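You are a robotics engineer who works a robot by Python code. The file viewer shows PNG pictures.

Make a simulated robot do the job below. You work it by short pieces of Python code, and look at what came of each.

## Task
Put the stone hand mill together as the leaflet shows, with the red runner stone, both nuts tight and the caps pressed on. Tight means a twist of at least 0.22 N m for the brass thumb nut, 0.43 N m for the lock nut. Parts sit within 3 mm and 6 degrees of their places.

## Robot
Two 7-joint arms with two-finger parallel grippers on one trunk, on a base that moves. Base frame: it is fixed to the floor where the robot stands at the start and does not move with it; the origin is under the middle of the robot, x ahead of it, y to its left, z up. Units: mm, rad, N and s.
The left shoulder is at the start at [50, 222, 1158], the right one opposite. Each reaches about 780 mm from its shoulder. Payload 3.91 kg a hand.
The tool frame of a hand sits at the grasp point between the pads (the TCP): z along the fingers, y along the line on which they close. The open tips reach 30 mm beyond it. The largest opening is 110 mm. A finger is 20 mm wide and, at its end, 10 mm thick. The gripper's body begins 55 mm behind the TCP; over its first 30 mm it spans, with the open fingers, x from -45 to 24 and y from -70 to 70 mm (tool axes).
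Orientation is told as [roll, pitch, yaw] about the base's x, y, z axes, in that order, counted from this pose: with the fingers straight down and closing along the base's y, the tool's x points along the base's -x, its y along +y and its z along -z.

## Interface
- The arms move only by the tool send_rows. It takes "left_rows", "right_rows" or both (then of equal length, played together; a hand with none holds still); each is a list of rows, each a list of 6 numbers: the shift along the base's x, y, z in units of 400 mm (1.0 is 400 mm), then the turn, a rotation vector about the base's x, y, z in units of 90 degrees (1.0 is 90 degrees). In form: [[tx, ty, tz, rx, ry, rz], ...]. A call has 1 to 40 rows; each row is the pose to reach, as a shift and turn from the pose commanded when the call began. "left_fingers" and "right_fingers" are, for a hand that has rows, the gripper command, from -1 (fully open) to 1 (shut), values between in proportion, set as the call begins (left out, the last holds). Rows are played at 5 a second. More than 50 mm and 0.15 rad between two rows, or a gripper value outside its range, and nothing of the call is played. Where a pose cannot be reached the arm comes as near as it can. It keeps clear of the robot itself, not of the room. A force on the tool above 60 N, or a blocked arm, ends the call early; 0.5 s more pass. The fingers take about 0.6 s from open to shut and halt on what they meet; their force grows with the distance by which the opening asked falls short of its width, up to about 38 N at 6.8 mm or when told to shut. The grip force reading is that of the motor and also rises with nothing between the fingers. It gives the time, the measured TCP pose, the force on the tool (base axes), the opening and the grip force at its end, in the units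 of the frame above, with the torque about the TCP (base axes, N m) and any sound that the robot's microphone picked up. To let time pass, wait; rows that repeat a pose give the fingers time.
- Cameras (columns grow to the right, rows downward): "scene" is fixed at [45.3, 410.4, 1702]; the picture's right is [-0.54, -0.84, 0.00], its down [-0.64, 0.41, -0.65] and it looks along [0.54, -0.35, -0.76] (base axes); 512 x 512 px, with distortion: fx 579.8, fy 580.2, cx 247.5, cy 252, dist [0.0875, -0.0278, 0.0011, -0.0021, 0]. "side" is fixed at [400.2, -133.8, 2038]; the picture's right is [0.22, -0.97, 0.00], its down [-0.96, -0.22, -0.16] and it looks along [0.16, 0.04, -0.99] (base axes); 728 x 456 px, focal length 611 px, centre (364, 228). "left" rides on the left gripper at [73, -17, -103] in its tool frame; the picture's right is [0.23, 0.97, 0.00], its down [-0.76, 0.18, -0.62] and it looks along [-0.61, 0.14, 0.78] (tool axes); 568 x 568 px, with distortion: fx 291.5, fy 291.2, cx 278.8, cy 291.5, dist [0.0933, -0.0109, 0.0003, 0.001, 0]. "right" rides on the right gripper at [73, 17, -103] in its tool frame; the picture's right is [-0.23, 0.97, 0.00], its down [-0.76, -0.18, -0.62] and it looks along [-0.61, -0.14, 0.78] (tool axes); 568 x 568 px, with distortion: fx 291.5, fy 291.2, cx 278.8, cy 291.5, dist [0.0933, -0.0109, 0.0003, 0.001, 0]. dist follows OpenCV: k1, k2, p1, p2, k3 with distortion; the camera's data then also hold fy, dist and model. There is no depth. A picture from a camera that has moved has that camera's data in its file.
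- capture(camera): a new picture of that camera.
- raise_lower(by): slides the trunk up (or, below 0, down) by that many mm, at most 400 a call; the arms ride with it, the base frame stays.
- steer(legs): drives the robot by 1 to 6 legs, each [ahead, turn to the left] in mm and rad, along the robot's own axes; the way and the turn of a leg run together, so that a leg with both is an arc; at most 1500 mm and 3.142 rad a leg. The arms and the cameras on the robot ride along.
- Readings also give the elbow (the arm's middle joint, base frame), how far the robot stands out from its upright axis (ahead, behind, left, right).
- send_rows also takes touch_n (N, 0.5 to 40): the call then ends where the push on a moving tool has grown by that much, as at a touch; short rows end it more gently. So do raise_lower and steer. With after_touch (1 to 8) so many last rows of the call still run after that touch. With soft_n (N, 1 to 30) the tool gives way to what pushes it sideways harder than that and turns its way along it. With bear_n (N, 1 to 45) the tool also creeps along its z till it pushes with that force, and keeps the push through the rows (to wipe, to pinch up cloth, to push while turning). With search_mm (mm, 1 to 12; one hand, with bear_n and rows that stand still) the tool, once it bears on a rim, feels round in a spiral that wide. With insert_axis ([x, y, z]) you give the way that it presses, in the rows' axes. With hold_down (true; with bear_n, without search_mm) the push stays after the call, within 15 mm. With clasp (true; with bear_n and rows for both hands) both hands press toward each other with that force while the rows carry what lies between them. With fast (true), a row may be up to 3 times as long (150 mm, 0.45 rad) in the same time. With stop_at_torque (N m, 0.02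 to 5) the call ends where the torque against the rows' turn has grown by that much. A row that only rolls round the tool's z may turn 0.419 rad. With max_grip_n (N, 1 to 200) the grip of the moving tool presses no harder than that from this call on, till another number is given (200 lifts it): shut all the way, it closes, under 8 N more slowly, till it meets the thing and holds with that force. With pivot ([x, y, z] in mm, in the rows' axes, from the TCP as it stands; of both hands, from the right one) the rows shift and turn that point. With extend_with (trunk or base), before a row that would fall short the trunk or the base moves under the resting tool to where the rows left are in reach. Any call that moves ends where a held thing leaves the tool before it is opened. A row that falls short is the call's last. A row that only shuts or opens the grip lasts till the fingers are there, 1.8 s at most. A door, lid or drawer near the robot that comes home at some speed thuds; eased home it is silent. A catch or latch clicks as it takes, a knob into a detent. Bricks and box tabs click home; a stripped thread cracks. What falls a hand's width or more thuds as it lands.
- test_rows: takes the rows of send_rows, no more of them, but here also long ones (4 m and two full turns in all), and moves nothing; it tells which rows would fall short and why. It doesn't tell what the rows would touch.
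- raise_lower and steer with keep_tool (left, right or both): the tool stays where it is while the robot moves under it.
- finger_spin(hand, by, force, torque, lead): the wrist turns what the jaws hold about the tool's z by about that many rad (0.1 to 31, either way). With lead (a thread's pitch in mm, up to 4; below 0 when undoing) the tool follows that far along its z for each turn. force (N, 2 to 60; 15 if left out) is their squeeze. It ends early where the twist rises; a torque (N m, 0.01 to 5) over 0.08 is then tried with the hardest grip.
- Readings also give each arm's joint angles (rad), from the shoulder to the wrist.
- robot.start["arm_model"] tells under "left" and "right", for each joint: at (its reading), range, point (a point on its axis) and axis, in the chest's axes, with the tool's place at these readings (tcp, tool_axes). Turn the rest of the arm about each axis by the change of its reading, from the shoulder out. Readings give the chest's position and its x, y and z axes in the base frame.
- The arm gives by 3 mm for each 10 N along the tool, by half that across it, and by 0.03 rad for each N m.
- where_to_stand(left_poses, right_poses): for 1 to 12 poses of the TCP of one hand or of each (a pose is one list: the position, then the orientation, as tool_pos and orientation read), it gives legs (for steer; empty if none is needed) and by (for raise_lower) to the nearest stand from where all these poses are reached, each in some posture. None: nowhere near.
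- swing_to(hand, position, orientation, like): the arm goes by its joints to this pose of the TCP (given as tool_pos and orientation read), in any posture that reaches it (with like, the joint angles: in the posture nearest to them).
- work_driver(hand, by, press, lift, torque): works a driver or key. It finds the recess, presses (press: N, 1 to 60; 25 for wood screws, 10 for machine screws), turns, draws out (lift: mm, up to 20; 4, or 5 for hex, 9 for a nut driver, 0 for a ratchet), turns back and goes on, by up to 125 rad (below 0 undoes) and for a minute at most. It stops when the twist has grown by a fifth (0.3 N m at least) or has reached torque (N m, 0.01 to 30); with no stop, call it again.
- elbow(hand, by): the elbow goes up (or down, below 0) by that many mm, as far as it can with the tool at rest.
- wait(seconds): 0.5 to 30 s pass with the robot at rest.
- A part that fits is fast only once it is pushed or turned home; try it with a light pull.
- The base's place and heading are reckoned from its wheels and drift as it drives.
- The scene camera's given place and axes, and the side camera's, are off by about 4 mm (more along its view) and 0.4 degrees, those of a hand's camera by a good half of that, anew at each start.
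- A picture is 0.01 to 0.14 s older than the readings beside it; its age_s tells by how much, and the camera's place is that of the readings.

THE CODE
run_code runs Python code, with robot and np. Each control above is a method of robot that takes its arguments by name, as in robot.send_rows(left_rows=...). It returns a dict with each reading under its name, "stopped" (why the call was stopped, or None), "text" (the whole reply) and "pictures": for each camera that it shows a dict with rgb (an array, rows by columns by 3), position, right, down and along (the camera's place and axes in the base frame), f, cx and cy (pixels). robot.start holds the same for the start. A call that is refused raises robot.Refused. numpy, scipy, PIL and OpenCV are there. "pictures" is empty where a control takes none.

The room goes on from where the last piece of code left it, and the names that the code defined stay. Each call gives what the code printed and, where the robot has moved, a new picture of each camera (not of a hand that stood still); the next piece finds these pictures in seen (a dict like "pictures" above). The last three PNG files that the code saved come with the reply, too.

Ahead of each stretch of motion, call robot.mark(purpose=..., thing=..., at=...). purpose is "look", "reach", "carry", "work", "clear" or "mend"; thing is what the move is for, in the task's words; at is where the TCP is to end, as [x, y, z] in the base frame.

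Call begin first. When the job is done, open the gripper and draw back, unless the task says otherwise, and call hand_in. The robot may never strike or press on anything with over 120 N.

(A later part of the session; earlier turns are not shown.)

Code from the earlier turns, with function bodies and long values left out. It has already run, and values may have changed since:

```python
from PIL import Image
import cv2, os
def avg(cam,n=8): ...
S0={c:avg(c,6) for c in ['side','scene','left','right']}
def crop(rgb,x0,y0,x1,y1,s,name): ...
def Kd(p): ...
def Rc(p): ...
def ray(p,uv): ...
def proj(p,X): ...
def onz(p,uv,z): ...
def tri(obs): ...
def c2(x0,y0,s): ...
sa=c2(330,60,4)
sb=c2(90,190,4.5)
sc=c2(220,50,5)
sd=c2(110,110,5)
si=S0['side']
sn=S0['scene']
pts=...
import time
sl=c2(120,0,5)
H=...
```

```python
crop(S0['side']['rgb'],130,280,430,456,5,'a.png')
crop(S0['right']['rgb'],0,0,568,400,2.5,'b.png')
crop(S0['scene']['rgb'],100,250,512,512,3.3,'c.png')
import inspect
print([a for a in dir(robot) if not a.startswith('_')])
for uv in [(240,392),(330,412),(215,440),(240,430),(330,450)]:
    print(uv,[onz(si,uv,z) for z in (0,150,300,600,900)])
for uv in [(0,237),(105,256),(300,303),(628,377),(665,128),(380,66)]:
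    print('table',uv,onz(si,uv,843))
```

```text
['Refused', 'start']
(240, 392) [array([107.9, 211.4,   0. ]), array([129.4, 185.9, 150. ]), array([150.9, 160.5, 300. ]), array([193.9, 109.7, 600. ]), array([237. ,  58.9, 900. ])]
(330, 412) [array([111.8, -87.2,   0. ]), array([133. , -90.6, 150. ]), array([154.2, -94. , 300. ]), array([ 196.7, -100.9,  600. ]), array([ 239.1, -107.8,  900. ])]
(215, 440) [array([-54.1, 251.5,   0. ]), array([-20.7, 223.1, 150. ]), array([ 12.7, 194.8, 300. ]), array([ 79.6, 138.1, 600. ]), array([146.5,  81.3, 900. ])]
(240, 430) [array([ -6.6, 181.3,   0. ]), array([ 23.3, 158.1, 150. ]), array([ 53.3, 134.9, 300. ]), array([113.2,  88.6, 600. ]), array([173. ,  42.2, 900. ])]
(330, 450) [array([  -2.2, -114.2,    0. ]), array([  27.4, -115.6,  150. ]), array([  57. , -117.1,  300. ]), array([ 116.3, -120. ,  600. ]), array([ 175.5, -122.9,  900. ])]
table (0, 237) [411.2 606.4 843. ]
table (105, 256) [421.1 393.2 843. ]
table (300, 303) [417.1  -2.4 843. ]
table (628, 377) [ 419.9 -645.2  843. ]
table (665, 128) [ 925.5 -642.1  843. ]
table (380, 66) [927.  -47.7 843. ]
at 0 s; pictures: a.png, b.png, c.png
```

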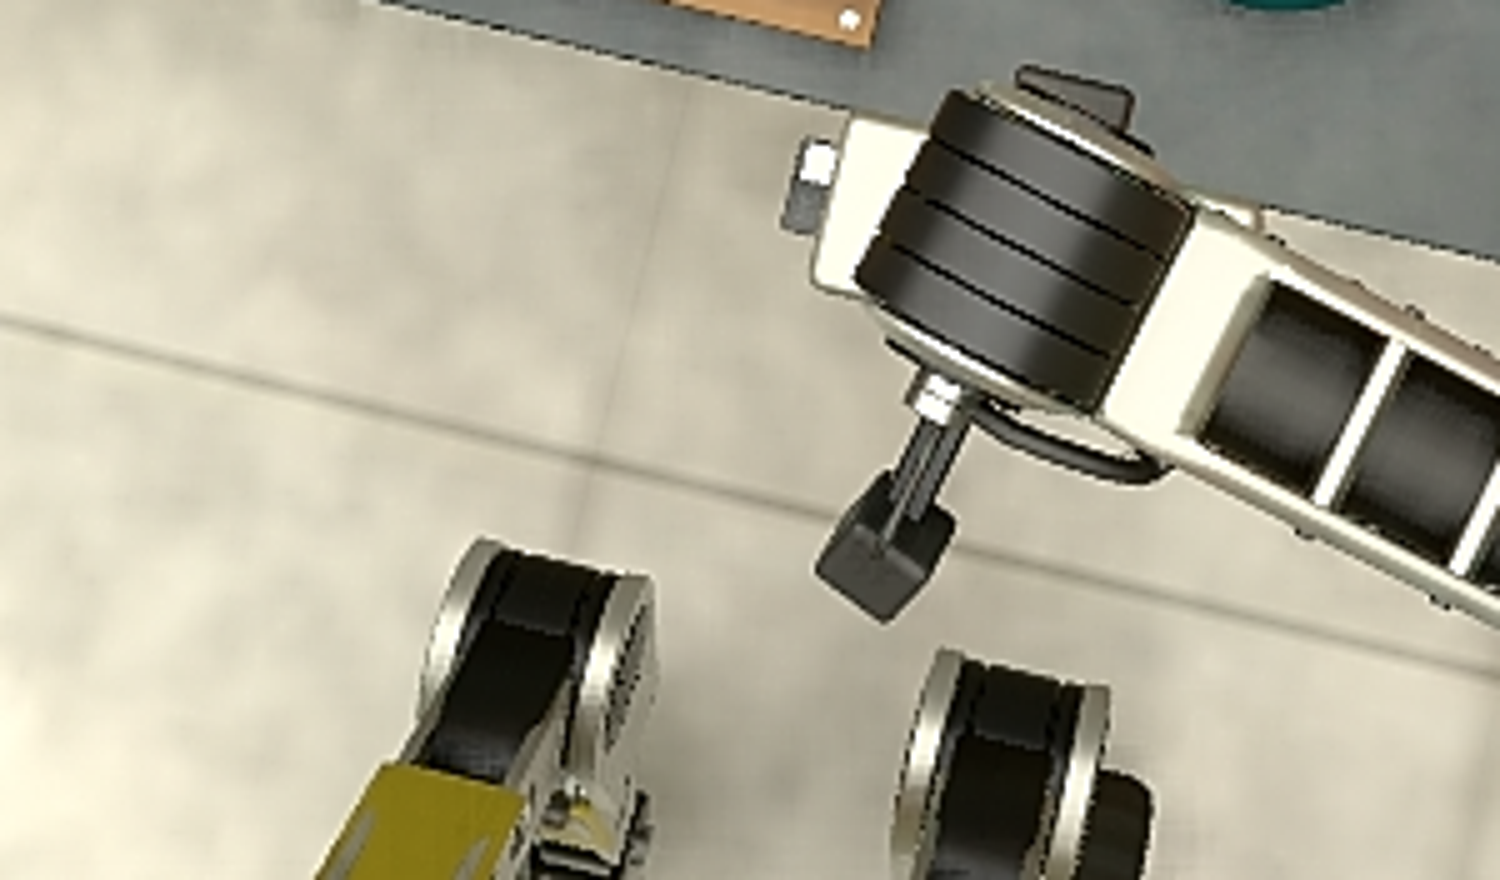

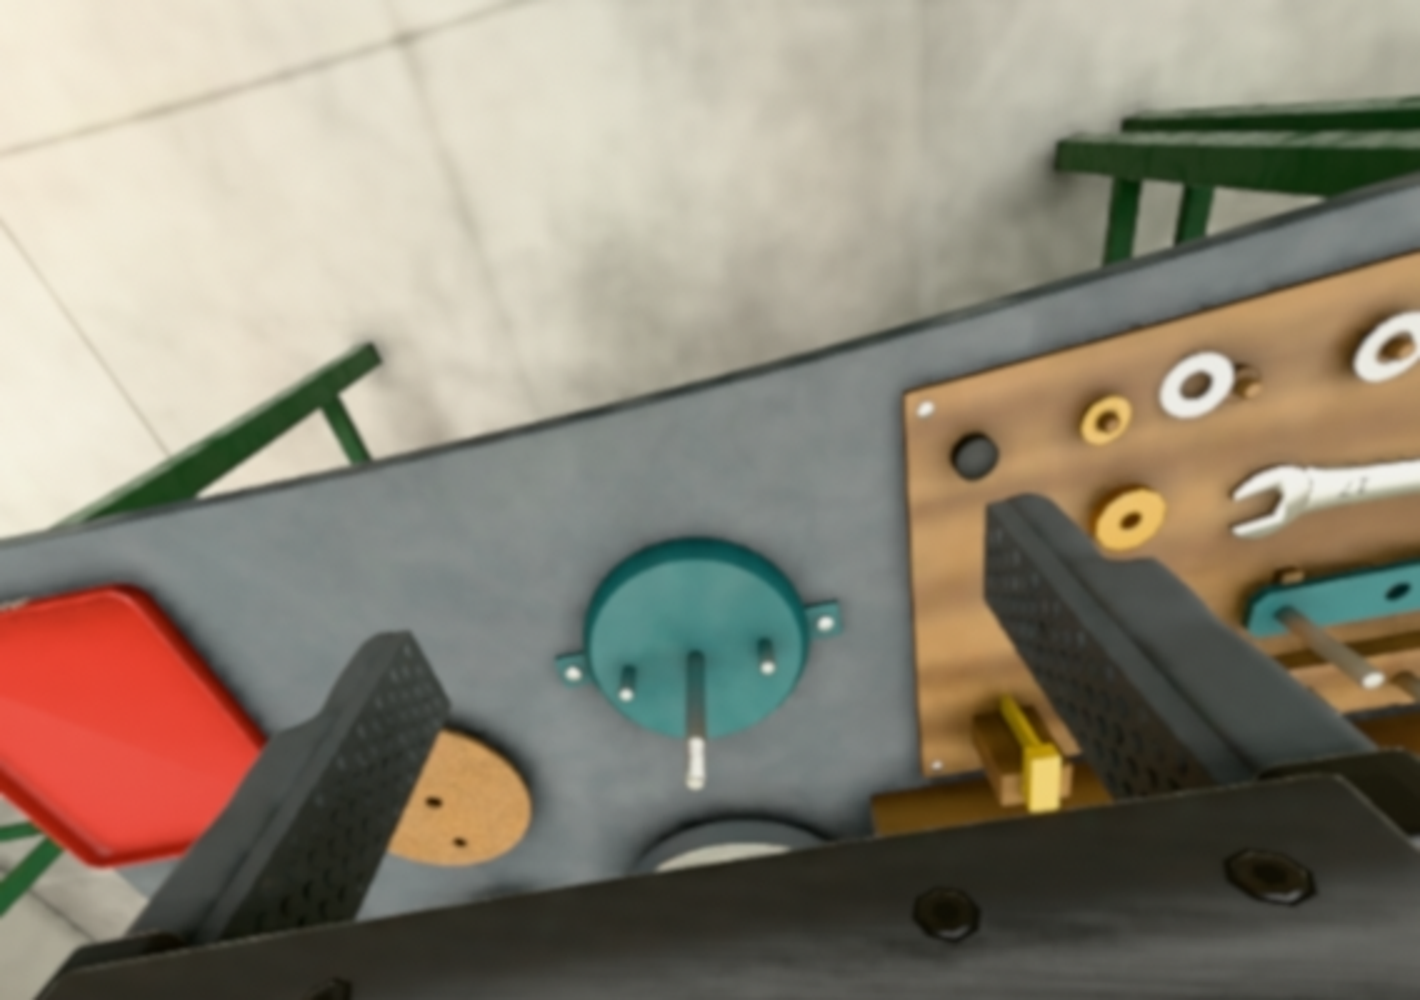

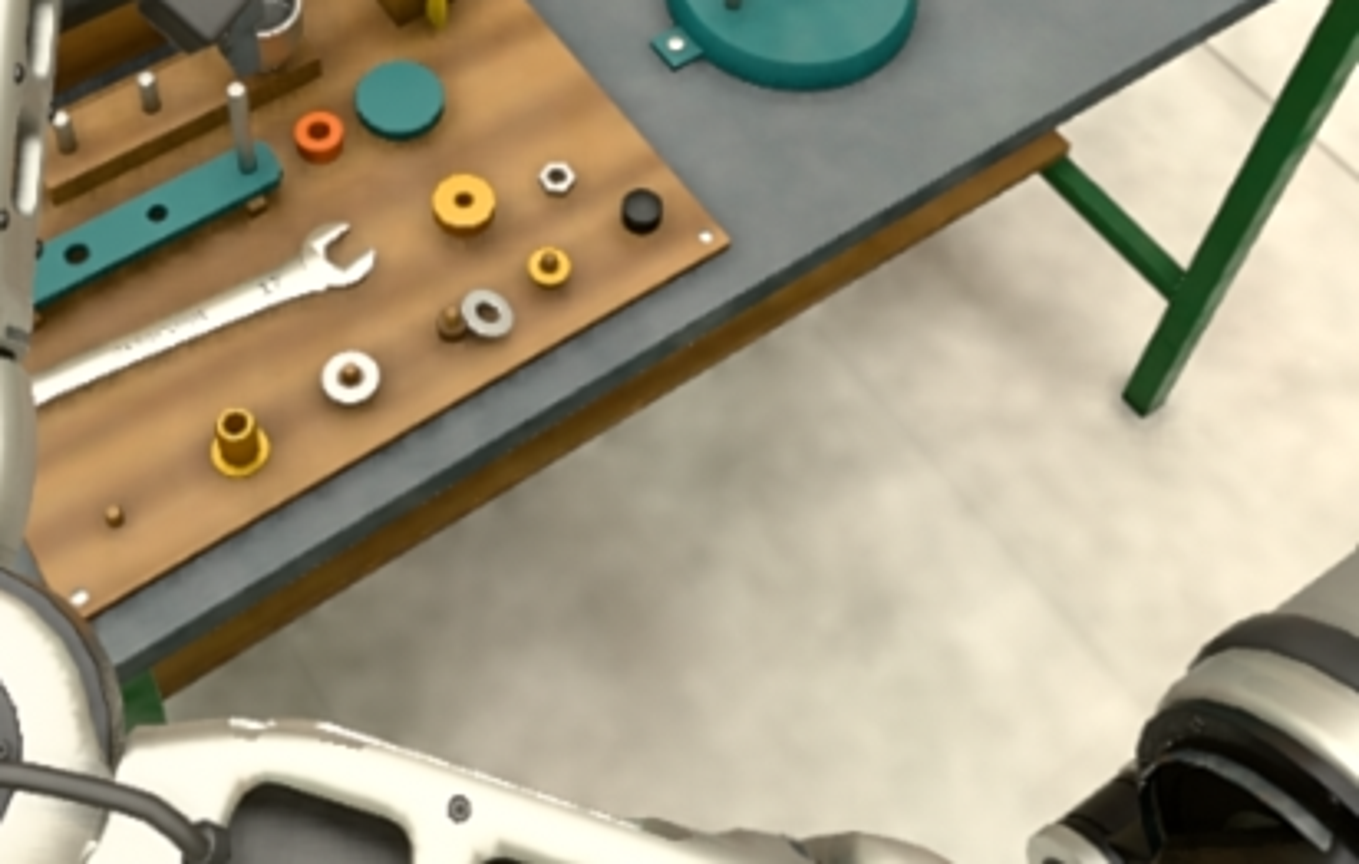

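```python
from scipy.spatial.transform import Rotation as Ro
from scipy.optimize import least_squares
R0=np.diag([-1.,1,-1])
def o2R(o): return Ro.from_euler('xyz',o).as_matrix()@R0
def R2o(R): return Ro.from_matrix(R@R0).as_euler('xyz')
def Rz(a): return Ro.from_euler('z',a,degrees=True).as_matrix()
def Ry(a): return Ro.from_euler('y',a,degrees=True).as_matrix()
def Rx(a): return Ro.from_euler('x',a,degrees=True).as_matrix()
def toolR(camdir,lean=0):
    # camdir: heading (deg) of tool +x (camera side); lean>0: finger tips go toward the camera side
    return Rz(camdir-180)@R0@Ry(lean)
AM=robot.start['arm_model']
def fk(h,q,full=False):
    m=AM[h];R=np.eye(3);t=np.zeros(3);pts=[]
    for i in range(7):
        a=np.array(m['axis'][i]);a=a/np.linalg.norm(a);p=np.array(m['point'][i])
        pts.append(R@p+t)
        Ri=Ro.from_rotvec(a*(q[i]-m['at'][i])).as_matrix()
        t=R@(p-Ri@p)+t;R=R@Ri
    P=R@np.array(m['tcp'])+t;RR=R@np.array(m['tool_axes']).T
    return (P,RR,np.array(pts)) if full else (P,RR)
def clasp_poses(c,theta,lean,rad=76,tipz=None):
    out={}
    for h,a in (('left',90+theta),('right',-90+theta)):
        R=toolR(a+180,lean)
        tip=np.array([c[0]+rad*np.cos(np.radians(a)),c[1]+rad*np.sin(np.radians(a)),c[2]])
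        out[h]=(tip-R[:,2]*30,R)
    return out
def pl(pR): return list(map(float,pR[0]))+list(map(float,R2o(pR[1])))
print(toolR(-90,15))
for name,c,th in [('runner',(836,-543,872),0),('runner',(836,-543,872),-15),('bed',(837,-363,870),0),('bed',(837,-363,870),-30),('cork',(647,-355,855),-45),('mill',(569,-139,900),45),('mill',(569,-139,900),90)]:
    cp=clasp_poses(c,th,15)
    r=robot.where_to_stand(left_poses=[pl(cp['left'])],right_poses=[pl(cp['right'])])
    print(name,th,r['text'])
uv=(100+1065/3.3,250+145/3.3)
print([onz(sn,uv,z) for z in (100,150,200,250,300)], onz(sn,(100+1143/3.3,250+412/3.3),0), onz(S0['right'],(378/2.5,358/2.5),0), onz(S0['right'],(1058/2.5,155/2.5),0))
```

```text
[[ 0.  -1.   0. ]
 [-1.  -0.  -0.3]
 [ 0.3  0.  -1. ]]
runner 0 legs: [[0.0, -0.36], [1281.6, 0.0], [0.0, 0.36]]
by: 0.0
runner -15 legs: [[0.0, -0.304], [1257.2, 0.0], [0.0, 0.304]]
by: 0.0
bed 0 legs: [[0.0, -0.785], [424.3, 0.0], [0.0, 0.785]]
by: -100.0
bed -30 legs: [[0.0, -0.185], [1220.9, 0.0], [0.0, -0.077]]
by: 0.0
cork -45 legs: [[0.0, -0.785], [424.3, 0.0], [0.0, 0.785]]
by: 0.0
mill 45 legs: [[150.0, 0.0]]
by: 0.0
mill 90 legs: [[225.0, 0.0]]
by: 0.0
[array([ 709. , -718.4,  100. ]), array([ 688.3, -683.1,  150. ]), array([ 667.6, -647.9,  200. ]), array([ 646.8, -612.7,  250. ]), array([ 626.1, -577.4,  300. ])] [ 473.9 -625.6    0. ] [ 469.7 -621.2    0. ] [462.9 352.3   0. ]
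at 0 s; pictures: scene, side
```

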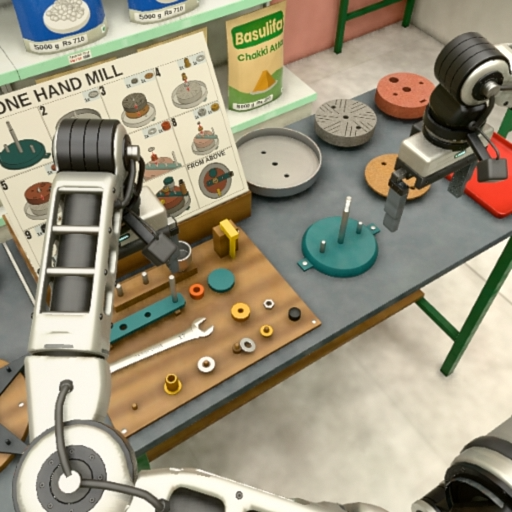

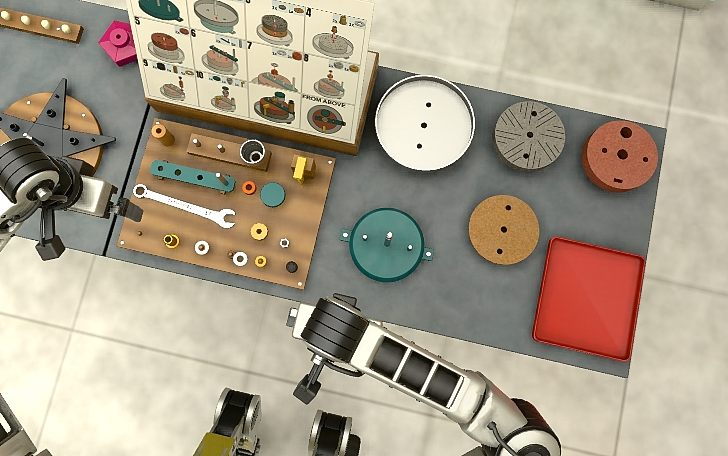

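```python
def stand_of(r):
    if r.get('legs') is None: return None
    x=y=h=0
    for a,t in r['legs']:
        if abs(t)<1e-6: x+=a*np.cos(h);y+=a*np.sin(h)
        else:
            x+=a/t*(np.sin(h+t)-np.sin(h));y+=-a/t*(np.cos(h+t)-np.cos(h));h+=t
    return round(x),round(y),round(np.degrees(h)),r['by']
t0=time.time()
for name,c,th,lean in [('runner',(836,-543,872),0,0),('runner',(836,-543,872),10,15),('runner',(836,-543,872),20,15),('runner',(800,-543,872),0,15),('runner',(760,-543,872),0,15),('runner',(836,-480,872),0,15),('bed',(837,-363,870),-15,15),('bed',(870,-300,870),0,15),('bed',(900,-200,870),0,15),('bed',(930,-150,870),0,15)]:
    cp=clasp_poses(c,th,lean)
    r=robot.where_to_stand(left_poses=[pl(cp['left'])],right_poses=[pl(cp['right'])])
    print(name,c,th,lean,stand_of(r),round(time.time()-t0))
```

```text
runner (836, -543, 872) 0 0 (1199, -451, 0, 0.0) 0
runner (836, -543, 872) 10 15 (1200, -376, 15, 0.0) 0
runner (836, -543, 872) 20 15 (1199, -451, 15, 0.0) 1
runner (800, -543, 872) 0 15 (600, -975, 30, -100.0) 1
runner (760, -543, 872) 0 15 (300, -300, 0, 0.0) 1
runner (836, -480, 872) 0 15 (1200, -376, 0, 0.0) 2
bed (837, -363, 870) -15 15 (1200, -225, 0, 0.0) 2
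bed (870, -300, 870) 0 15 (1200, -150, 0, 0.0) 2
bed (900, -200, 870) 0 15 (1200, 0, 0, 0.0) 2
bed (930, -150, 870) 0 15 (1200, 0, 0, 0.0) 3
at 0 s; pictures: scene, side
```

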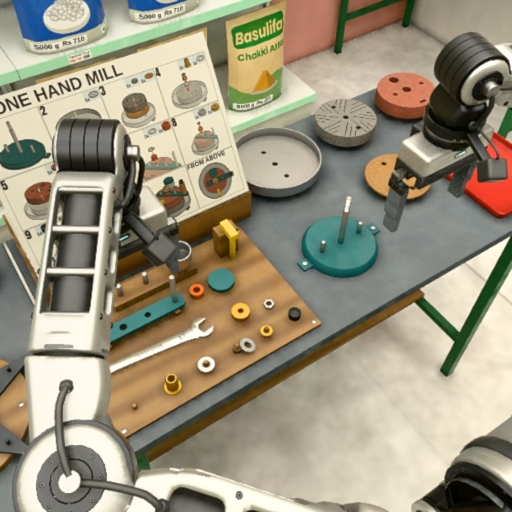

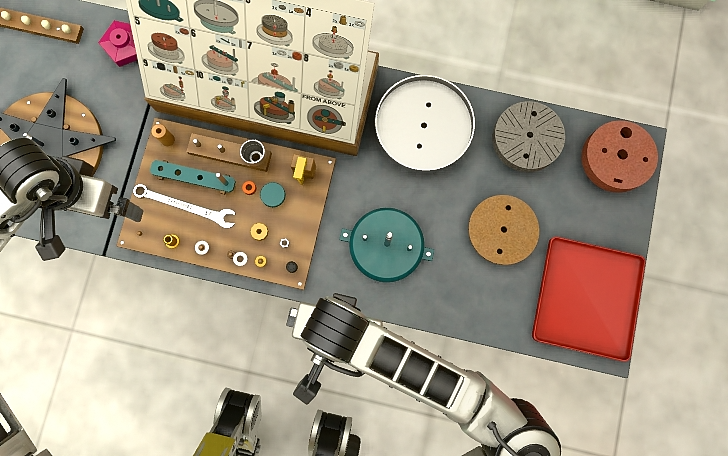

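```python
ST=dict(robot.start)
def cur(h): return np.array(ST[h+'_tool_pos'],float),o2R(ST[h+'_orientation'])
def row_of(p0,R0_,p,R):
    return list(map(float,(np.array(p)-p0)/400))+list(map(float,Ro.from_matrix(R@R0_.T).as_rotvec()/(np.pi/2)))
def rel(pR,stand):
    x,y,h=stand
    return Rz(-h)@(np.array(pR[0])-np.array([x,y,0]))+np.array([2.9,0,0]),Rz(-h)@pR[1]
def test(seq,stand=None):
    kw={}
    for h in seq[0]:
        p0,Rr=cur(h)
        kw[h+'_rows']=[row_of(p0,Rr,*(rel(s[h],stand) if stand else s[h])) for s in seq]
    return robot.test_rows(**kw)
def cl(c,z,th,lean=15,rad=76): return clasp_poses((c[0],c[1],z),th,lean,rad)
MILL=(569,-139);BED=(837,-363);RUN=(836,-543);CORK=(647,-355)
stand=(300,-310,0)
r=test([cl((750,-400),1000,0,rad=120),cl(RUN,1000,20),cl(RUN,872,20),cl(RUN,1000,20),cl(MILL,1000,20),cl(MILL,915,20)],stand)
print(r.keys());print(r['text'])
# min / max wrist distance
q=np.array(AM['left']['at'])
for q4 in (0.035,0.2,0.4,0.6,1.0,2.0,2.3,2.513):
    q[3]=q4;P_,R_,pts_=fk('left',q,True);print(q4,np.linalg.norm(pts_[5]-pts_[1]).round())
```

```text
dict_keys(['stopped', 'text', 'left hand would fall short', 'pictures'])
left hand would fall short: row 5, 6 (row 5: joint 4 at its end (1 is at the shoulder); short by 58.0 mm and 0.0 rad; the last pose is in reach with the trunk moved by -150.0 mm; with extend_with the robot looks for a place from which the rows are in reach)
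0.035 586.0
0.2 587.0
0.4 582.0
0.6 571.0
1.0 533.0
2.0 350.0
2.3 276.0
2.513 219.0
at 0 s; pictures: scene, side
```

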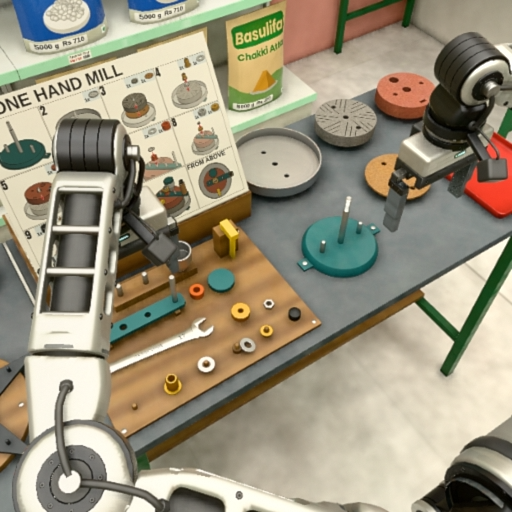

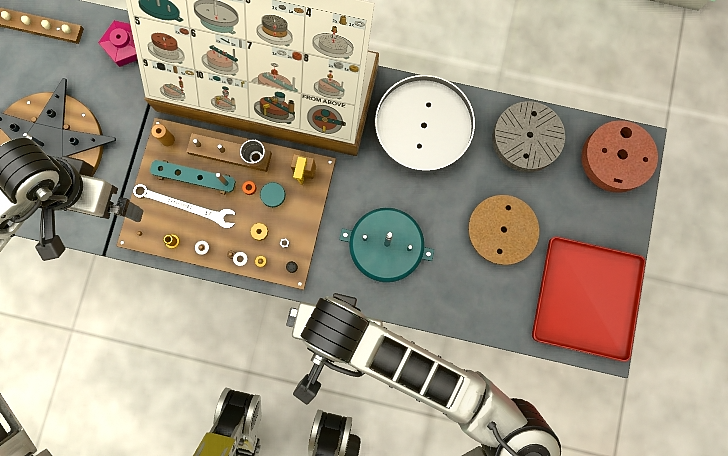

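```python
from scipy.ndimage import map_coordinates, gaussian_filter
def circ3(c,r,ang,n=None):
    c=np.array(c,float);ang=np.atleast_1d(ang)
    if n is None: e1,e2=np.array([1.,0,0]),np.array([0,1.,0])
    else:
        n=np.array(n,float)/np.linalg.norm(n);e1=np.cross([0,1.,0],n);e1/=np.linalg.norm(e1);e2=np.cross(n,e1)
    return c+r*(np.cos(ang)[:,None]*e1+np.sin(ang)[:,None]*e2)
def rays(p,uv):
    K,d=Kd(p)
    n=cv2.undistortPointsIter(np.array(uv,float).reshape(-1,1,2),K,d,None,None,(3,50,1e-9))[:,0]
    v=np.c_[n,np.ones(len(n))]@Rc(p); return v/np.linalg.norm(v,axis=1)[:,None]
def onzs(p,uv,z):
    v=rays(p,uv);o=np.array(p['position'],float);return o+v*((z-o[2])/v[:,2])[:,None]
def edges(p,c,r,w=2.5,arcs=None,n=48,sign=0,nrm=None,thr=4):
    ang=np.linspace(0,2*np.pi,n,endpoint=False) if arcs is None else np.radians(np.concatenate([np.linspace(a,b,max(3,int(n*abs(b-a)/360))) for a,b in arcs]))
    a=proj(p,circ3(c,r,ang,nrm));b=proj(p,circ3(c,r,ang+1e-3,nrm));c0=proj(p,c)
    t=b-a;t/=np.linalg.norm(t,axis=1)[:,None];nn=np.c_[t[:,1],-t[:,0]];nn*=np.sign(((a-c0)*nn).sum(1))[:,None]
    s=np.arange(-w-1,w+1.01,0.1)
    U=a[:,None,:]+nn[:,None,:]*s[None,:,None]
    if '_f' not in p: p['_f']=[gaussian_filter(p['rgb'][...,k].astype(float),0.5) for k in range(3)]
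    I=np.stack([map_coordinates(p['_f'][k],[U[...,1],U[...,0]],order=1,mode='nearest') for k in range(3)],-1)
    G=I[:,10:]-I[:,:-10];sm=s[5:-5]
    g=np.linalg.norm(G,axis=2) if sign==0 else sign*G.sum(2)/1.7
    out=[]
    H,W=p['rgb'].shape[:2]
    for i in range(len(a)):
        j=g[i].argmax()
        if g[i,j]<thr or j<2 or j>len(sm)-3 or not(1<a[i,0]<W-2 and 1<a[i,1]<H-2): continue
        lo=j;hi=j
        while lo>0 and g[i,lo-1]>0.7*g[i,j]: lo-=1
        while hi<len(sm)-1 and g[i,hi+1]>0.7*g[i,j]: hi+=1
        ww=g[i,lo:hi+1]-0.7*g[i,j]
        out.append(a[i]+nn[i]*(ww*sm[lo:hi+1]).sum()/ww.sum())
    return np.array(out)
def fitc(p,uv,z,r,w=2.5,arcs=None,sign=0,fixr=False,n=48,it=3):
    c=onz(p,uv,z) if len(uv)==2 else np.array(uv,float);z=c[2]
    sc_=np.linalg.norm(c-p['position'])/p['f']
    for k in range(it):
        e=edges(p,c,r,w if k==0 else min(w,2.),arcs,n,sign)
        if len(e)<6: return None
        X=onzs(p,e,z)[:,:2]
        f=lambda x:np.linalg.norm(X-x[:2],axis=1)-(r if fixr else x[2])
        s=least_squares(f,[c[0],c[1],r],loss='cauchy',f_scale=0.3*sc_)
        c=np.array([s.x[0],s.x[1],z]);r=r if fixr else s.x[2]
    return dict(c=c,r=r,uv=proj(p,c),e=e,rms=float(np.median(np.abs(s.fun))/sc_),n=len(e))
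def show(p,box,s,name,curves=(),pts=(),grid=0):
    x0,y0,x1,y1=[int(b) for b in box]
    M=np.array([[s,0,-x0*s+(s-1)/2],[0,s,-y0*s+(s-1)/2]],float)
    im=cv2.warpAffine(p['rgb'],M,(int((x1-x0)*s),int((y1-y0)*s)),flags=cv2.INTER_CUBIC)
    T=lambda u:(np.atleast_2d(u)@M[:,:2].T+M[:,2])
    for cu in curves:
        for q in T(proj(p,cu) if np.shape(cu)[-1]==3 else cu): cv2.circle(im,(int(round(q[0])),int(round(q[1]))),1,(255,0,255),-1)
    for u in pts:
        q=T(proj(p,u) if len(u)==3 else u)[0]; cv2.drawMarker(im,(int(round(q[0])),int(round(q[1]))),(255,0,0),cv2.MARKER_CROSS,9,1)
    if grid:
        for x in range((x0//grid+1)*grid,x1,grid):
            q=T([x,y0])[0];cv2.line(im,(int(q[0]),0),(int(q[0]),8),(255,255,0),1);cv2.putText(im,str(x),(int(q[0])-12,20),0,0.4,(255,255,0),1)
        for y in range((y0//grid+1)*grid,y1,grid):
            q=T([x0,y])[0];cv2.line(im,(0,int(q[1])),(8,int(q[1])),(255,255,0),1);cv2.putText(im,str(y),(10,int(q[1])+4),0,0.4,(255,255,0),1)
    if name: Image.fromarray(im).save(name)
    return im
A48=np.linspace(0,2*np.pi,48,endpoint=False)
la=c2(0,10,4);ra=c2(140,130,3.5)
RAD=dict(pan_c=6,pan_far=5.3,pan_near=5.3,bed_c=6,bed_far=5.3,bed_near=5.3,run_c=10,run_feed=11,run_L=5,run_R=5,cork_far=5.3,cork_c=6,cork_near=5.3,pinL=4,pinR=4,scrL=4.5,scrR=4.5,board_scr=3.5,board_scr2=3.5,board_scr3=3.5,board_scr4=3.5,thumb=5.5,lid=25,orange=13,brasswash=11,wash1=14,axletop=4,pin1=4,pin2=4,barh3=5,barh2=6,barh1=5,hexnut=5,handle=14)
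raw={k:{'side':a,'scene':b} for k,(a,b) in pts.items() if k in RAD}
raw['cork_c']={'side':sa(695,677),'right':ra(118,668)};raw['cork_near']={'side':sa(678,765)};raw['cork_far']['right']=ra(153,724)
for k,u in dict(pinL=ra(584,479),pinR=ra(386,517),scrL=ra(665,417),scrR=ra(312,487),board_scr=ra(805,117),thumb=ra(1092,272),brasswash=ra(1057,132),axletop=ra(1432,495),barh3=ra(1467,373)).items(): raw[k]['right']=u
for k,u in dict(thumb=la(443,491),brasswash=la(343,226),wash1=la(811,371),axletop=la(688,906),pin1=la(923,1040),pin2=la(792,1015),barh3=la(897,847),barh2=la(1021,874),hexnut=la(238,388)).items(): raw[k]['left']=u
raw['barh1']={'side':sd(252,291),'left':la(1115,894)}
raw['handle']={'side':sd(243,103),'left':la(1100,1097)}
raw['board_scr2']={'side':sd(1099,260),'right':ra(821,616)}
raw['board_scr3']={'side':sd(61,663),'left':la(1363,416),'scene':(100+80/3.3,250+597/3.3)}
raw['board_scr4']={'side':sd(238,65),'left':la(1153,1082)}
del raw['cork_near']
OBS0=[]
for k,d in raw.items():
    X,_=tri([(S0[c],u) for c,u in d.items()])
    s=k+' '
    for c,u in d.items():
        f=fitc(S0[c],u,X[2],RAD[k],w=1.5)
        if f is None or np.linalg.norm(f['uv']-u)>1.0: s+=f'{c}:manual '; OBS0.append((k,c,np.array(u),0.5));continue
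        s+=f"{c}: d{np.linalg.norm(f['uv']-u):.2f} r{f['r']:.1f} | "; OBS0.append((k,c,f['uv'],0.2))
    print(s)
```

```text
pan_c side: d0.14 r5.9 | scene: d0.10 r5.2 | 
pan_far side: d0.05 r5.0 | scene: d0.30 r4.4 | 
pan_near side: d0.05 r4.9 | scene: d0.21 r4.5 | 
bed_c side: d0.24 r6.1 | scene: d0.20 r5.8 | 
bed_far side: d0.01 r5.5 | scene: d0.19 r5.0 | 
bed_near side: d0.26 r5.4 | scene: d0.27 r5.2 | 
run_c side: d0.02 r10.0 | scene: d0.29 r9.7 | 
run_feed side: d0.25 r11.3 | scene: d0.15 r10.9 | 
run_L side: d0.21 r5.1 | scene: d0.29 r4.9 | 
run_R side: d0.24 r5.0 | scene: d0.34 r4.8 | 
cork_far side: d0.09 r5.2 | scene: d0.07 r4.7 | right: d0.13 r4.3 | 
pinL side: d0.09 r3.7 | scene: d0.07 r3.3 | right: d0.18 r3.6 | 
pinR side: d0.35 r3.5 | scene: d0.11 r3.1 | right: d0.11 r3.7 | 
scrL side: d0.07 r4.4 | scene: d0.12 r4.1 | right: d0.12 r4.3 | 
scrR side: d0.15 r4.4 | scene: d0.15 r3.8 | right: d0.19 r4.4 | 
board_scr side: d0.27 r3.5 | scene: d0.18 r2.8 | right: d0.15 r3.2 | 
hexnut side: d0.02 r5.1 | scene: d0.13 r4.4 | left: d0.50 r4.6 | 
thumb side: d0.12 r5.1 | scene: d0.15 r4.7 | right: d0.55 r4.5 | left: d0.39 r4.8 | 
lid side: d0.17 r23.4 | scene: d0.35 r24.5 | 
orange side: d0.13 r12.6 | scene: d0.36 r12.9 | 
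brasswash side: d0.11 r10.7 | scene:manual right: d0.59 r10.9 | left: d0.59 r10.6 | 
wash1 side: d0.04 r13.6 | scene: d0.47 r14.0 | left: d0.50 r13.3 | 
axletop side: d0.13 r4.0 | scene: d0.07 r4.2 | right: d0.53 r4.2 | left: d0.31 r4.2 | 
pin1 side: d0.09 r4.0 | scene: d0.31 r3.6 | left: d0.58 r3.9 | 
pin2 side: d0.22 r3.7 | scene: d0.39 r4.2 | left: d0.62 r4.0 | 
barh3 side: d0.20 r5.4 | scene: d0.14 r5.2 | right: d0.13 r4.9 | left: d0.28 r4.9 | 
barh2 side: d0.14 r6.3 | scene: d0.27 r6.1 | left: d0.24 r5.6 | 
cork_c side: d0.19 r6.1 | right: d0.25 r4.9 | 
barh1 side: d0.19 r5.3 | left: d0.33 r5.0 | 
handle side: d0.26 r13.7 | left: d0.25 r13.9 | 
board_scr2 side: d0.20 r2.9 | right: d0.18 r3.3 | 
board_scr3 side: d0.14 r3.2 | left: d0.21 r3.3 | scene: d0.60 r3.0 | 
board_scr4 side: d0.17 r2.8 | left: d0.14 r2.9 |
at 0 s; pictures: none, as the robot has not moved
```

```python
VIEWS={}   # name -> picture dict with cam, epoch
for c in S0:
    S0[c]['cam']=c;S0[c]['epoch']=0;VIEWS[c+'0']=S0[c]
OBS=[(k,c+'0',u,s) for k,c,u,s in OBS0]
CAL={c:np.zeros(6) for c in S0};EP={0:np.zeros(3)};LM={};VC={}
PIV=np.array([569.,-139,0])
def ep_apply(e,X,R=None):
    # robot's reckoned frame -> world
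    Q=Rz(e[2]);X2=(np.array(X)-PIV)@Q.T+PIV+np.array([e[0],e[1],0])
    return X2 if R is None else (X2,Q@R)
def ep_inv(e,X):
    return (np.array(X)-PIV-np.array([e[0],e[1],0]))@Rz(e[2])+PIV
def corr(p,cal=None,e=None,vc=None,world=True):
    cal=CAL[p['cam']] if cal is None else cal
    if vc is not None: cal=cal+vc
    R=Rc(p).T;pos=np.array(p['position'])+R@cal[:3];R=R@Ro.from_rotvec(np.radians(cal[3:])).as_matrix()
    if world and p['cam'] in('left','right'):
        pos,R=ep_apply(EP[p['epoch']] if e is None else e,pos,R)
    q=dict(p);q['position']=pos;q['right'],q['down'],q['along']=R.T
    return q
PRI={'side':[4,4,7,.4,.4,.4],'scene':[4,4,7,.4,.4,.4],'left':[2,2,3,.25,.25,.25],'right':[2,2,3,.25,.25,.25]}
CONS=[]
def ba(verbose=True,vs=(0.4,0.06)):
    names=sorted({o[0] for o in OBS});vn=[v for v in VIEWS if VIEWS[v]['cam'] in('left','right') and any(o[1]==v for o in OBS)]
    eps=[e for e in EP if e!=0];cams=list(CAL)
    for k in names:
        if k not in LM: LM[k]=tri([(corr(VIEWS[v]),u) for kk,v,u,s in OBS if kk==k])[0]
    x0=np.concatenate([CAL[c] for c in cams]+[EP[e] for e in eps]+[VC.get(v,np.zeros(6)) for v in vn]+[LM[k] for k in names])
    byv={}
    for k,v,u,s in OBS: byv.setdefault(v,[]).append((names.index(k),u,s))
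    byv={v:(np.array([a[0] for a in l]),np.array([a[1] for a in l]),np.array([a[2] for a in l])) for v,l in byv.items()}
    def un(x):
        i=0;cal={};ep={0:np.zeros(3)};vc={}
        for c in cams: cal[c]=x[i:i+6];i+=6
        for e in eps: ep[e]=x[i:i+3];i+=3
        for v in vn: vc[v]=x[i:i+6];i+=6
        return cal,ep,vc,x[i:].reshape(-1,3)
    def f(x,det=False):
        cal,ep,vc,X=un(x);r=[];D={}
        for v,(ix,u,s) in byv.items():
            p=VIEWS[v];q=corr(p,cal[p['cam']],ep[p['epoch']],vc.get(v))
            d=np.atleast_2d(proj(q,X[ix]))-u;D[v]=d
            z=(d/s[:,None]).ravel();r.append(np.sign(z)*np.sqrt(2*4*(np.sqrt(1+z*z/4)-1)))
        if det: return D
        r+=[cal[c]/PRI[c] for c in cams]+[ep[e]/[30,30,3] for e in eps]+[vc[v]/np.repeat(vs,3) for v in vn]
        L=dict(zip(names,X))
        r+=[np.atleast_1d(cf(L)) for cf in CONS]
        return np.concatenate(r)
    s=least_squares(f,x0,method='lm',max_nfev=20*len(x0))
    cal,ep,vc,X=un(s.x);CAL.update(cal);EP.update(ep);VC.update(vc);LM.update(dict(zip(names,X)))
    if verbose:
        D=f(s.x,True)
        for v,d in D.items(): print(v,len(d),'rms %.2f max %.2f'%(np.sqrt((d**2).mean()),np.abs(d).max()),names[byv[v][0][np.abs(d).max(1).argmax()]],VC.get(v,np.zeros(0)).round(2).tolist())
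        for c in CAL: print(c,CAL[c].round(2).tolist())
        for e in eps: print('epoch',e,EP[e].round(2).tolist())
def level(*ks,s=0.3): return lambda L:np.array([L[k][2]-L[ks[0]][2] for k in ks[1:]])/s
CONS+=[level('pan_c','pan_far','pan_near'),level('bed_c','bed_far','bed_near'),level('run_c','run_feed','run_L','run_R'),level('cork_c','cork_far'),level('pinL','pinR'),level('scrL','scrR'),level('board_scr','board_scr2','board_scr3','board_scr4'),level('barh1','barh2','barh3'),level('pin1','pin2')]
ba()
for k in LM: print(k,LM[k])
```

```text
side0 33 rms 0.05 max 0.18 axletop []
scene0 28 rms 0.06 max 0.15 brasswash []
right0 12 rms 0.05 max 0.12 axletop [-0.0, 0.02, 0.08, 0.0, -0.0, 0.0]
left0 13 rms 0.05 max 0.14 pin1 [0.07, 0.03, -0.08, -0.0, -0.0, 0.01]
side [1.56, 0.15, -0.77, -0.13, 0.32, -0.14]
scene [3.24, 2.28, 6.25, -0.38, 0.34, 0.11]
left [1.63, 0.73, -4.47, -0.05, -0.02, 0.09]
right [-0.07, 0.41, 4.49, 0.05, -0.07, 0.05]
axletop [613.3 189.6 916.8]
barh1 [613.8 325.3 847.1]
barh2 [613.8 289.3 847.1]
barh3 [613.7 243.4 847.1]
bed_c [ 842.8 -380.   865.6]
bed_far [ 888.1 -379.8  865.6]
bed_near [ 797.9 -380.5  865.7]
board_scr [453.5   0.4 828.7]
board_scr2 [707.8  -0.1 828.8]
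board_scr3 [453.6 364.7 828.7]
board_scr4 [708.2 364.6 828.7]
brasswash [478.8  85.1 839.3]
cork_c [ 648.2 -370.3  840.7]
cork_far [ 693.5 -370.4  840.6]
handle [678.5 334.1 887.4]
hexnut [524.8  48.7 836.6]
lid [613.3  94.6 843.5]
orange [616.8 144.5 843.3]
pan_c [ 823.3 -170.4  839.5]
pan_far [ 868.2 -170.4  839.5]
pan_near [ 778.4 -170.3  839.5]
pin1 [678.4 264.3 872.6]
pin2 [678.6 214.4 872.6]
pinL [ 568.4 -104.8  866.5]
pinR [ 568.3 -194.8  866.4]
run_L [ 843.1 -529.1  869.5]
run_R [ 843.1 -611.3  869.5]
run_c [ 843.1 -565.3  869.5]
run_feed [ 889.  -565.3  869.5]
scrL [568.5 -64.9 829.1]
scrR [ 568.4 -235.   829.1]
thumb [535.  102.1 843.8]
wash1 [478.8 204.7 839.5]
at 0 s; pictures: none, as the robot has not moved
```

```python
def cv(v): return corr(VIEWS[v],vc=VC.get(v))
si,sn,ri,le=cv('side0'),cv('scene0'),cv('right0'),cv('left0')
def fit3(items,c,r,w=2.,fix=(),it=3,nrm=None):
    # items: (picture, arcs, sign); fits a level circle x,y,z,r
    x=np.array([*c,r],float);free=[i for i in range(4) if 'xyzr'[i] not in fix]
    for k in range(it):
        E=[(p,edges(p,x[:3],x[3],w if k==0 else min(w,1.5),a,96,sg)) for p,a,sg in items]
        E=[(p,e,rays(p,e)) for p,e in E if len(e)>2]
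        def f(y):
            z=x.copy();z[free]=y;o=[]
            for p,e,v in E:
                P_=p['position']+v*((z[2]-p['position'][2])/v[:,2])[:,None]
                o.append((np.linalg.norm(P_[:,:2]-z[:2],axis=1)-z[3])/(np.linalg.norm(P_-p['position'],axis=1)/p['f']))
            return np.concatenate(o)
        s=least_squares(f,x[free],loss='cauchy',f_scale=0.3);x[free]=s.x
    return x,round(float(np.median(np.abs(s.fun))),2),len(s.fun)
cs=[]
for name,items,c,r,fix in [
 ('bedtop',[(si,None,0),(sn,None,0)],LM['bed_c'],70.5,''),
 ('runtop',[(si,None,0),(sn,[(-60,170)],0)],LM['run_c'],70.5,''),
 ('corktop',[(si,None,0),(sn,[(-20,110)],0)],LM['cork_c'],70.5,''),
 ('panrim_out',[(si,None,-1)],LM['pan_c']+[0,0,22],100,'xy'),
 ('panrim_in',[(si,[(-60,60)],1)],LM['pan_c']+[0,0,22],97,'xyz'),
 ('basetop',[(si,None,-1),(ri,[(100,260)],-1),(sn,[(60,240)],-1)],(568.4,-149.8,843),68,'xy'),
 ('basebot',[(si,None,1),(ri,[(100,260)],1),(sn,[(60,240)],1)],(568.4,-149.8,825),75,'xy'),
 ]:
    x,m,n=fit3(items,c,r,fix=fix);print(name,x,m,n);cs.append(circ3(x[:3],x[3],np.linspace(0,6.28,90)))
vert=lambda x,y,z0,z1,st=5:np.array([[x,y,z] for z in np.arange(z0,z1+1,st)])
d=np.array([45-843,410+380.]);d/=np.linalg.norm(d)
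cs+= [vert(842.8+70.5*d[0],-380+70.5*d[1],825,865),vert(568.4,-149.8,840,970,10)]
d=np.array([45-843,410+565.]);d/=np.linalg.norm(d);cs.append(vert(843.1+70.5*d[0],-565.3+70.5*d[1],824.5,869.5))
d=np.array([45-648,410+370.]);d/=np.linalg.norm(d);cs.append(vert(648.2+70.5*d[0],-370.3+70.5*d[1],820.7,840.7))
d=np.array([45-823,410+170.]);d/=np.linalg.norm(d);cs.append(vert(823.3+98*d[0],-170.4+98*d[1],825,865))
show(sn,(225,60,445,285),6,'a.png',cs);show(ri,(150,200,350,360),7,'b.png',cs)
for uv in [(0,237),(300,303),(628,377),(665,128),(380,66)]: print('table',uv,onz(si,uv,823))
```

```text
bedtop [ 842.9 -380.2  865.3   70.1] 0.14 183
runtop [ 843.2 -565.6  868.9   70.1] 0.1 155
corktop [ 648.6 -370.3  840.4   70.1] 0.11 130
panrim_out [ 823.3 -170.4  860.8  100.2] 0.13 96
panrim_in [ 823.3 -170.4  861.5   96.1] 0.11 32
basetop [ 568.4 -149.8  838.7   67.9] 0.09 186
basebot [ 568.4 -149.8  822.6   75.3] 0.18 182
table (0, 237) [409.3 607.1 823. ]
table (300, 303) [416.2  -9.5 823. ]
table (628, 377) [ 420.2 -664.7  823. ]
table (665, 128) [ 935.8 -660.5  823. ]
table (380, 66) [934.6 -54.6 823. ]
at 0 s; pictures: a.png, b.png
```

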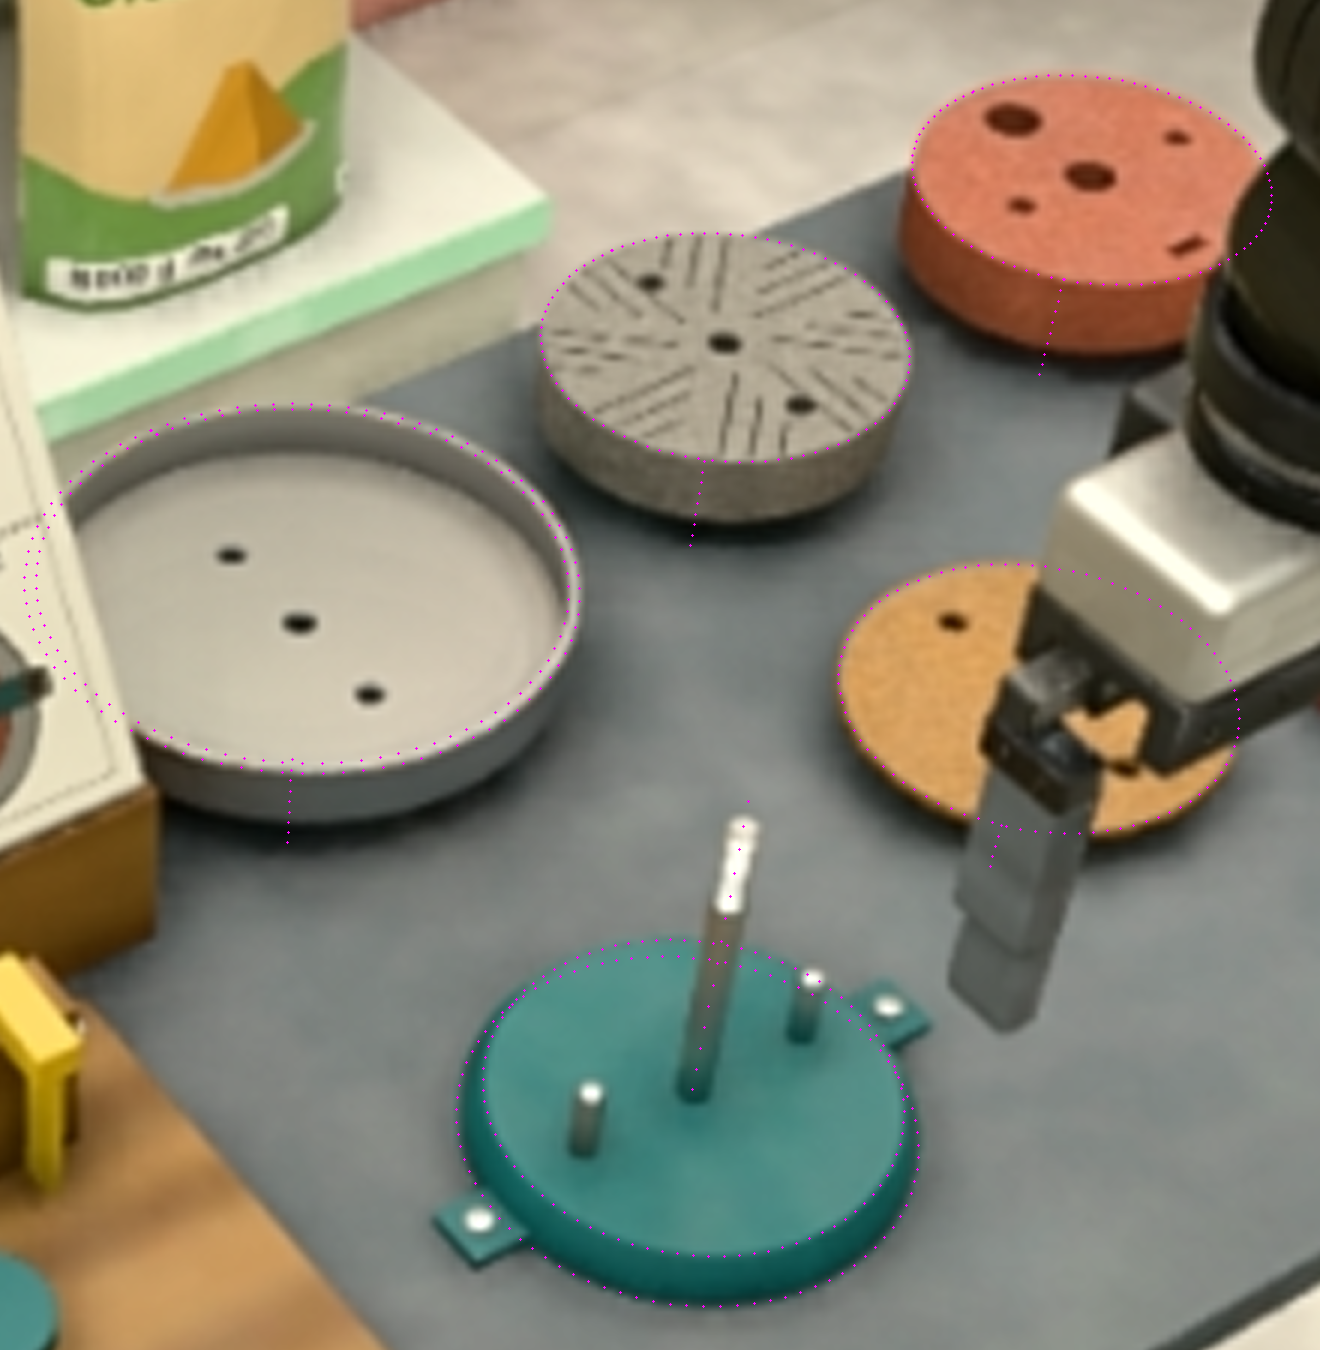

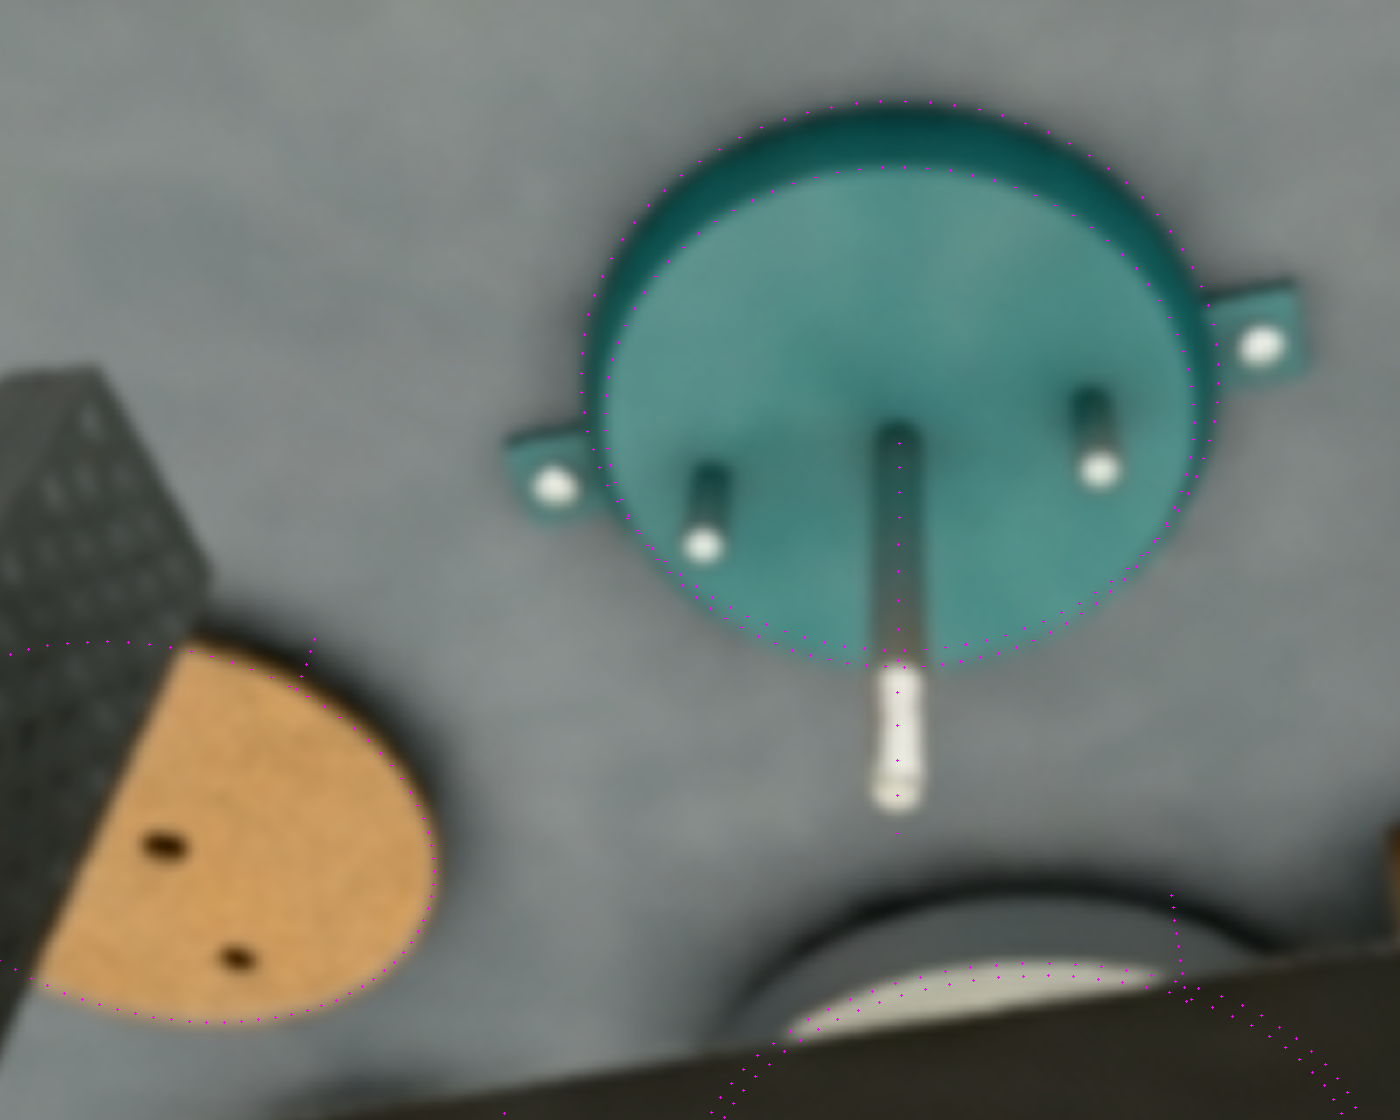

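```python
def finger_model(w,P,R):
    cs=[]
    for sgn in (1,-1):
        y0=sgn*w/2;y1=sgn*(w/2+10)
        for x in (-10,10):
            cs.append(np.array([[x,y0,z] for z in np.arange(30,-41,-2.5)]))
            cs.append(np.array([[x,y1,z] for z in np.arange(30,-1,-2.5)]))
        cs.append(np.array([[x,y0,30] for x in np.arange(-10,10.1,2)]))
        cs.append(np.array([[10,y,30] for y in np.linspace(y0,y1,6)]))
    return [c@R.T+P for c in cs]
for h,nm,pp in (('right','a.png',ri),('left','b.png',le)):
    P_,R_=cur(h)
    show(pp,(20,170,568,400),2.8,nm,finger_model(110,P_,R_))
    print(h,R_.T@(pp['position']-P_),R_.T@(VIEWS[h+'0']['position']-P_))
print(onz(sn,(100+1143/3.3,250+412/3.3),0),onz(sn,(100+1125/3.3,250+397/3.3),0),onz(ri,(378/2.5,358/2.5),0),onz(ri,(372/2.5,342/2.5),0))
```

```text
right [ 70.2  17.6 -98.9] [  73.3   18.4 -102.2]
left [  73.5  -17.3 -107.8] [  71.   -18.4 -103.7]
[ 453.8 -624.3    0. ] [ 474.6 -621.4    0. ] [ 470.3 -621.     0. ] [ 449.4 -618.7    0. ]
at 0 s; pictures: a.png, b.png
```

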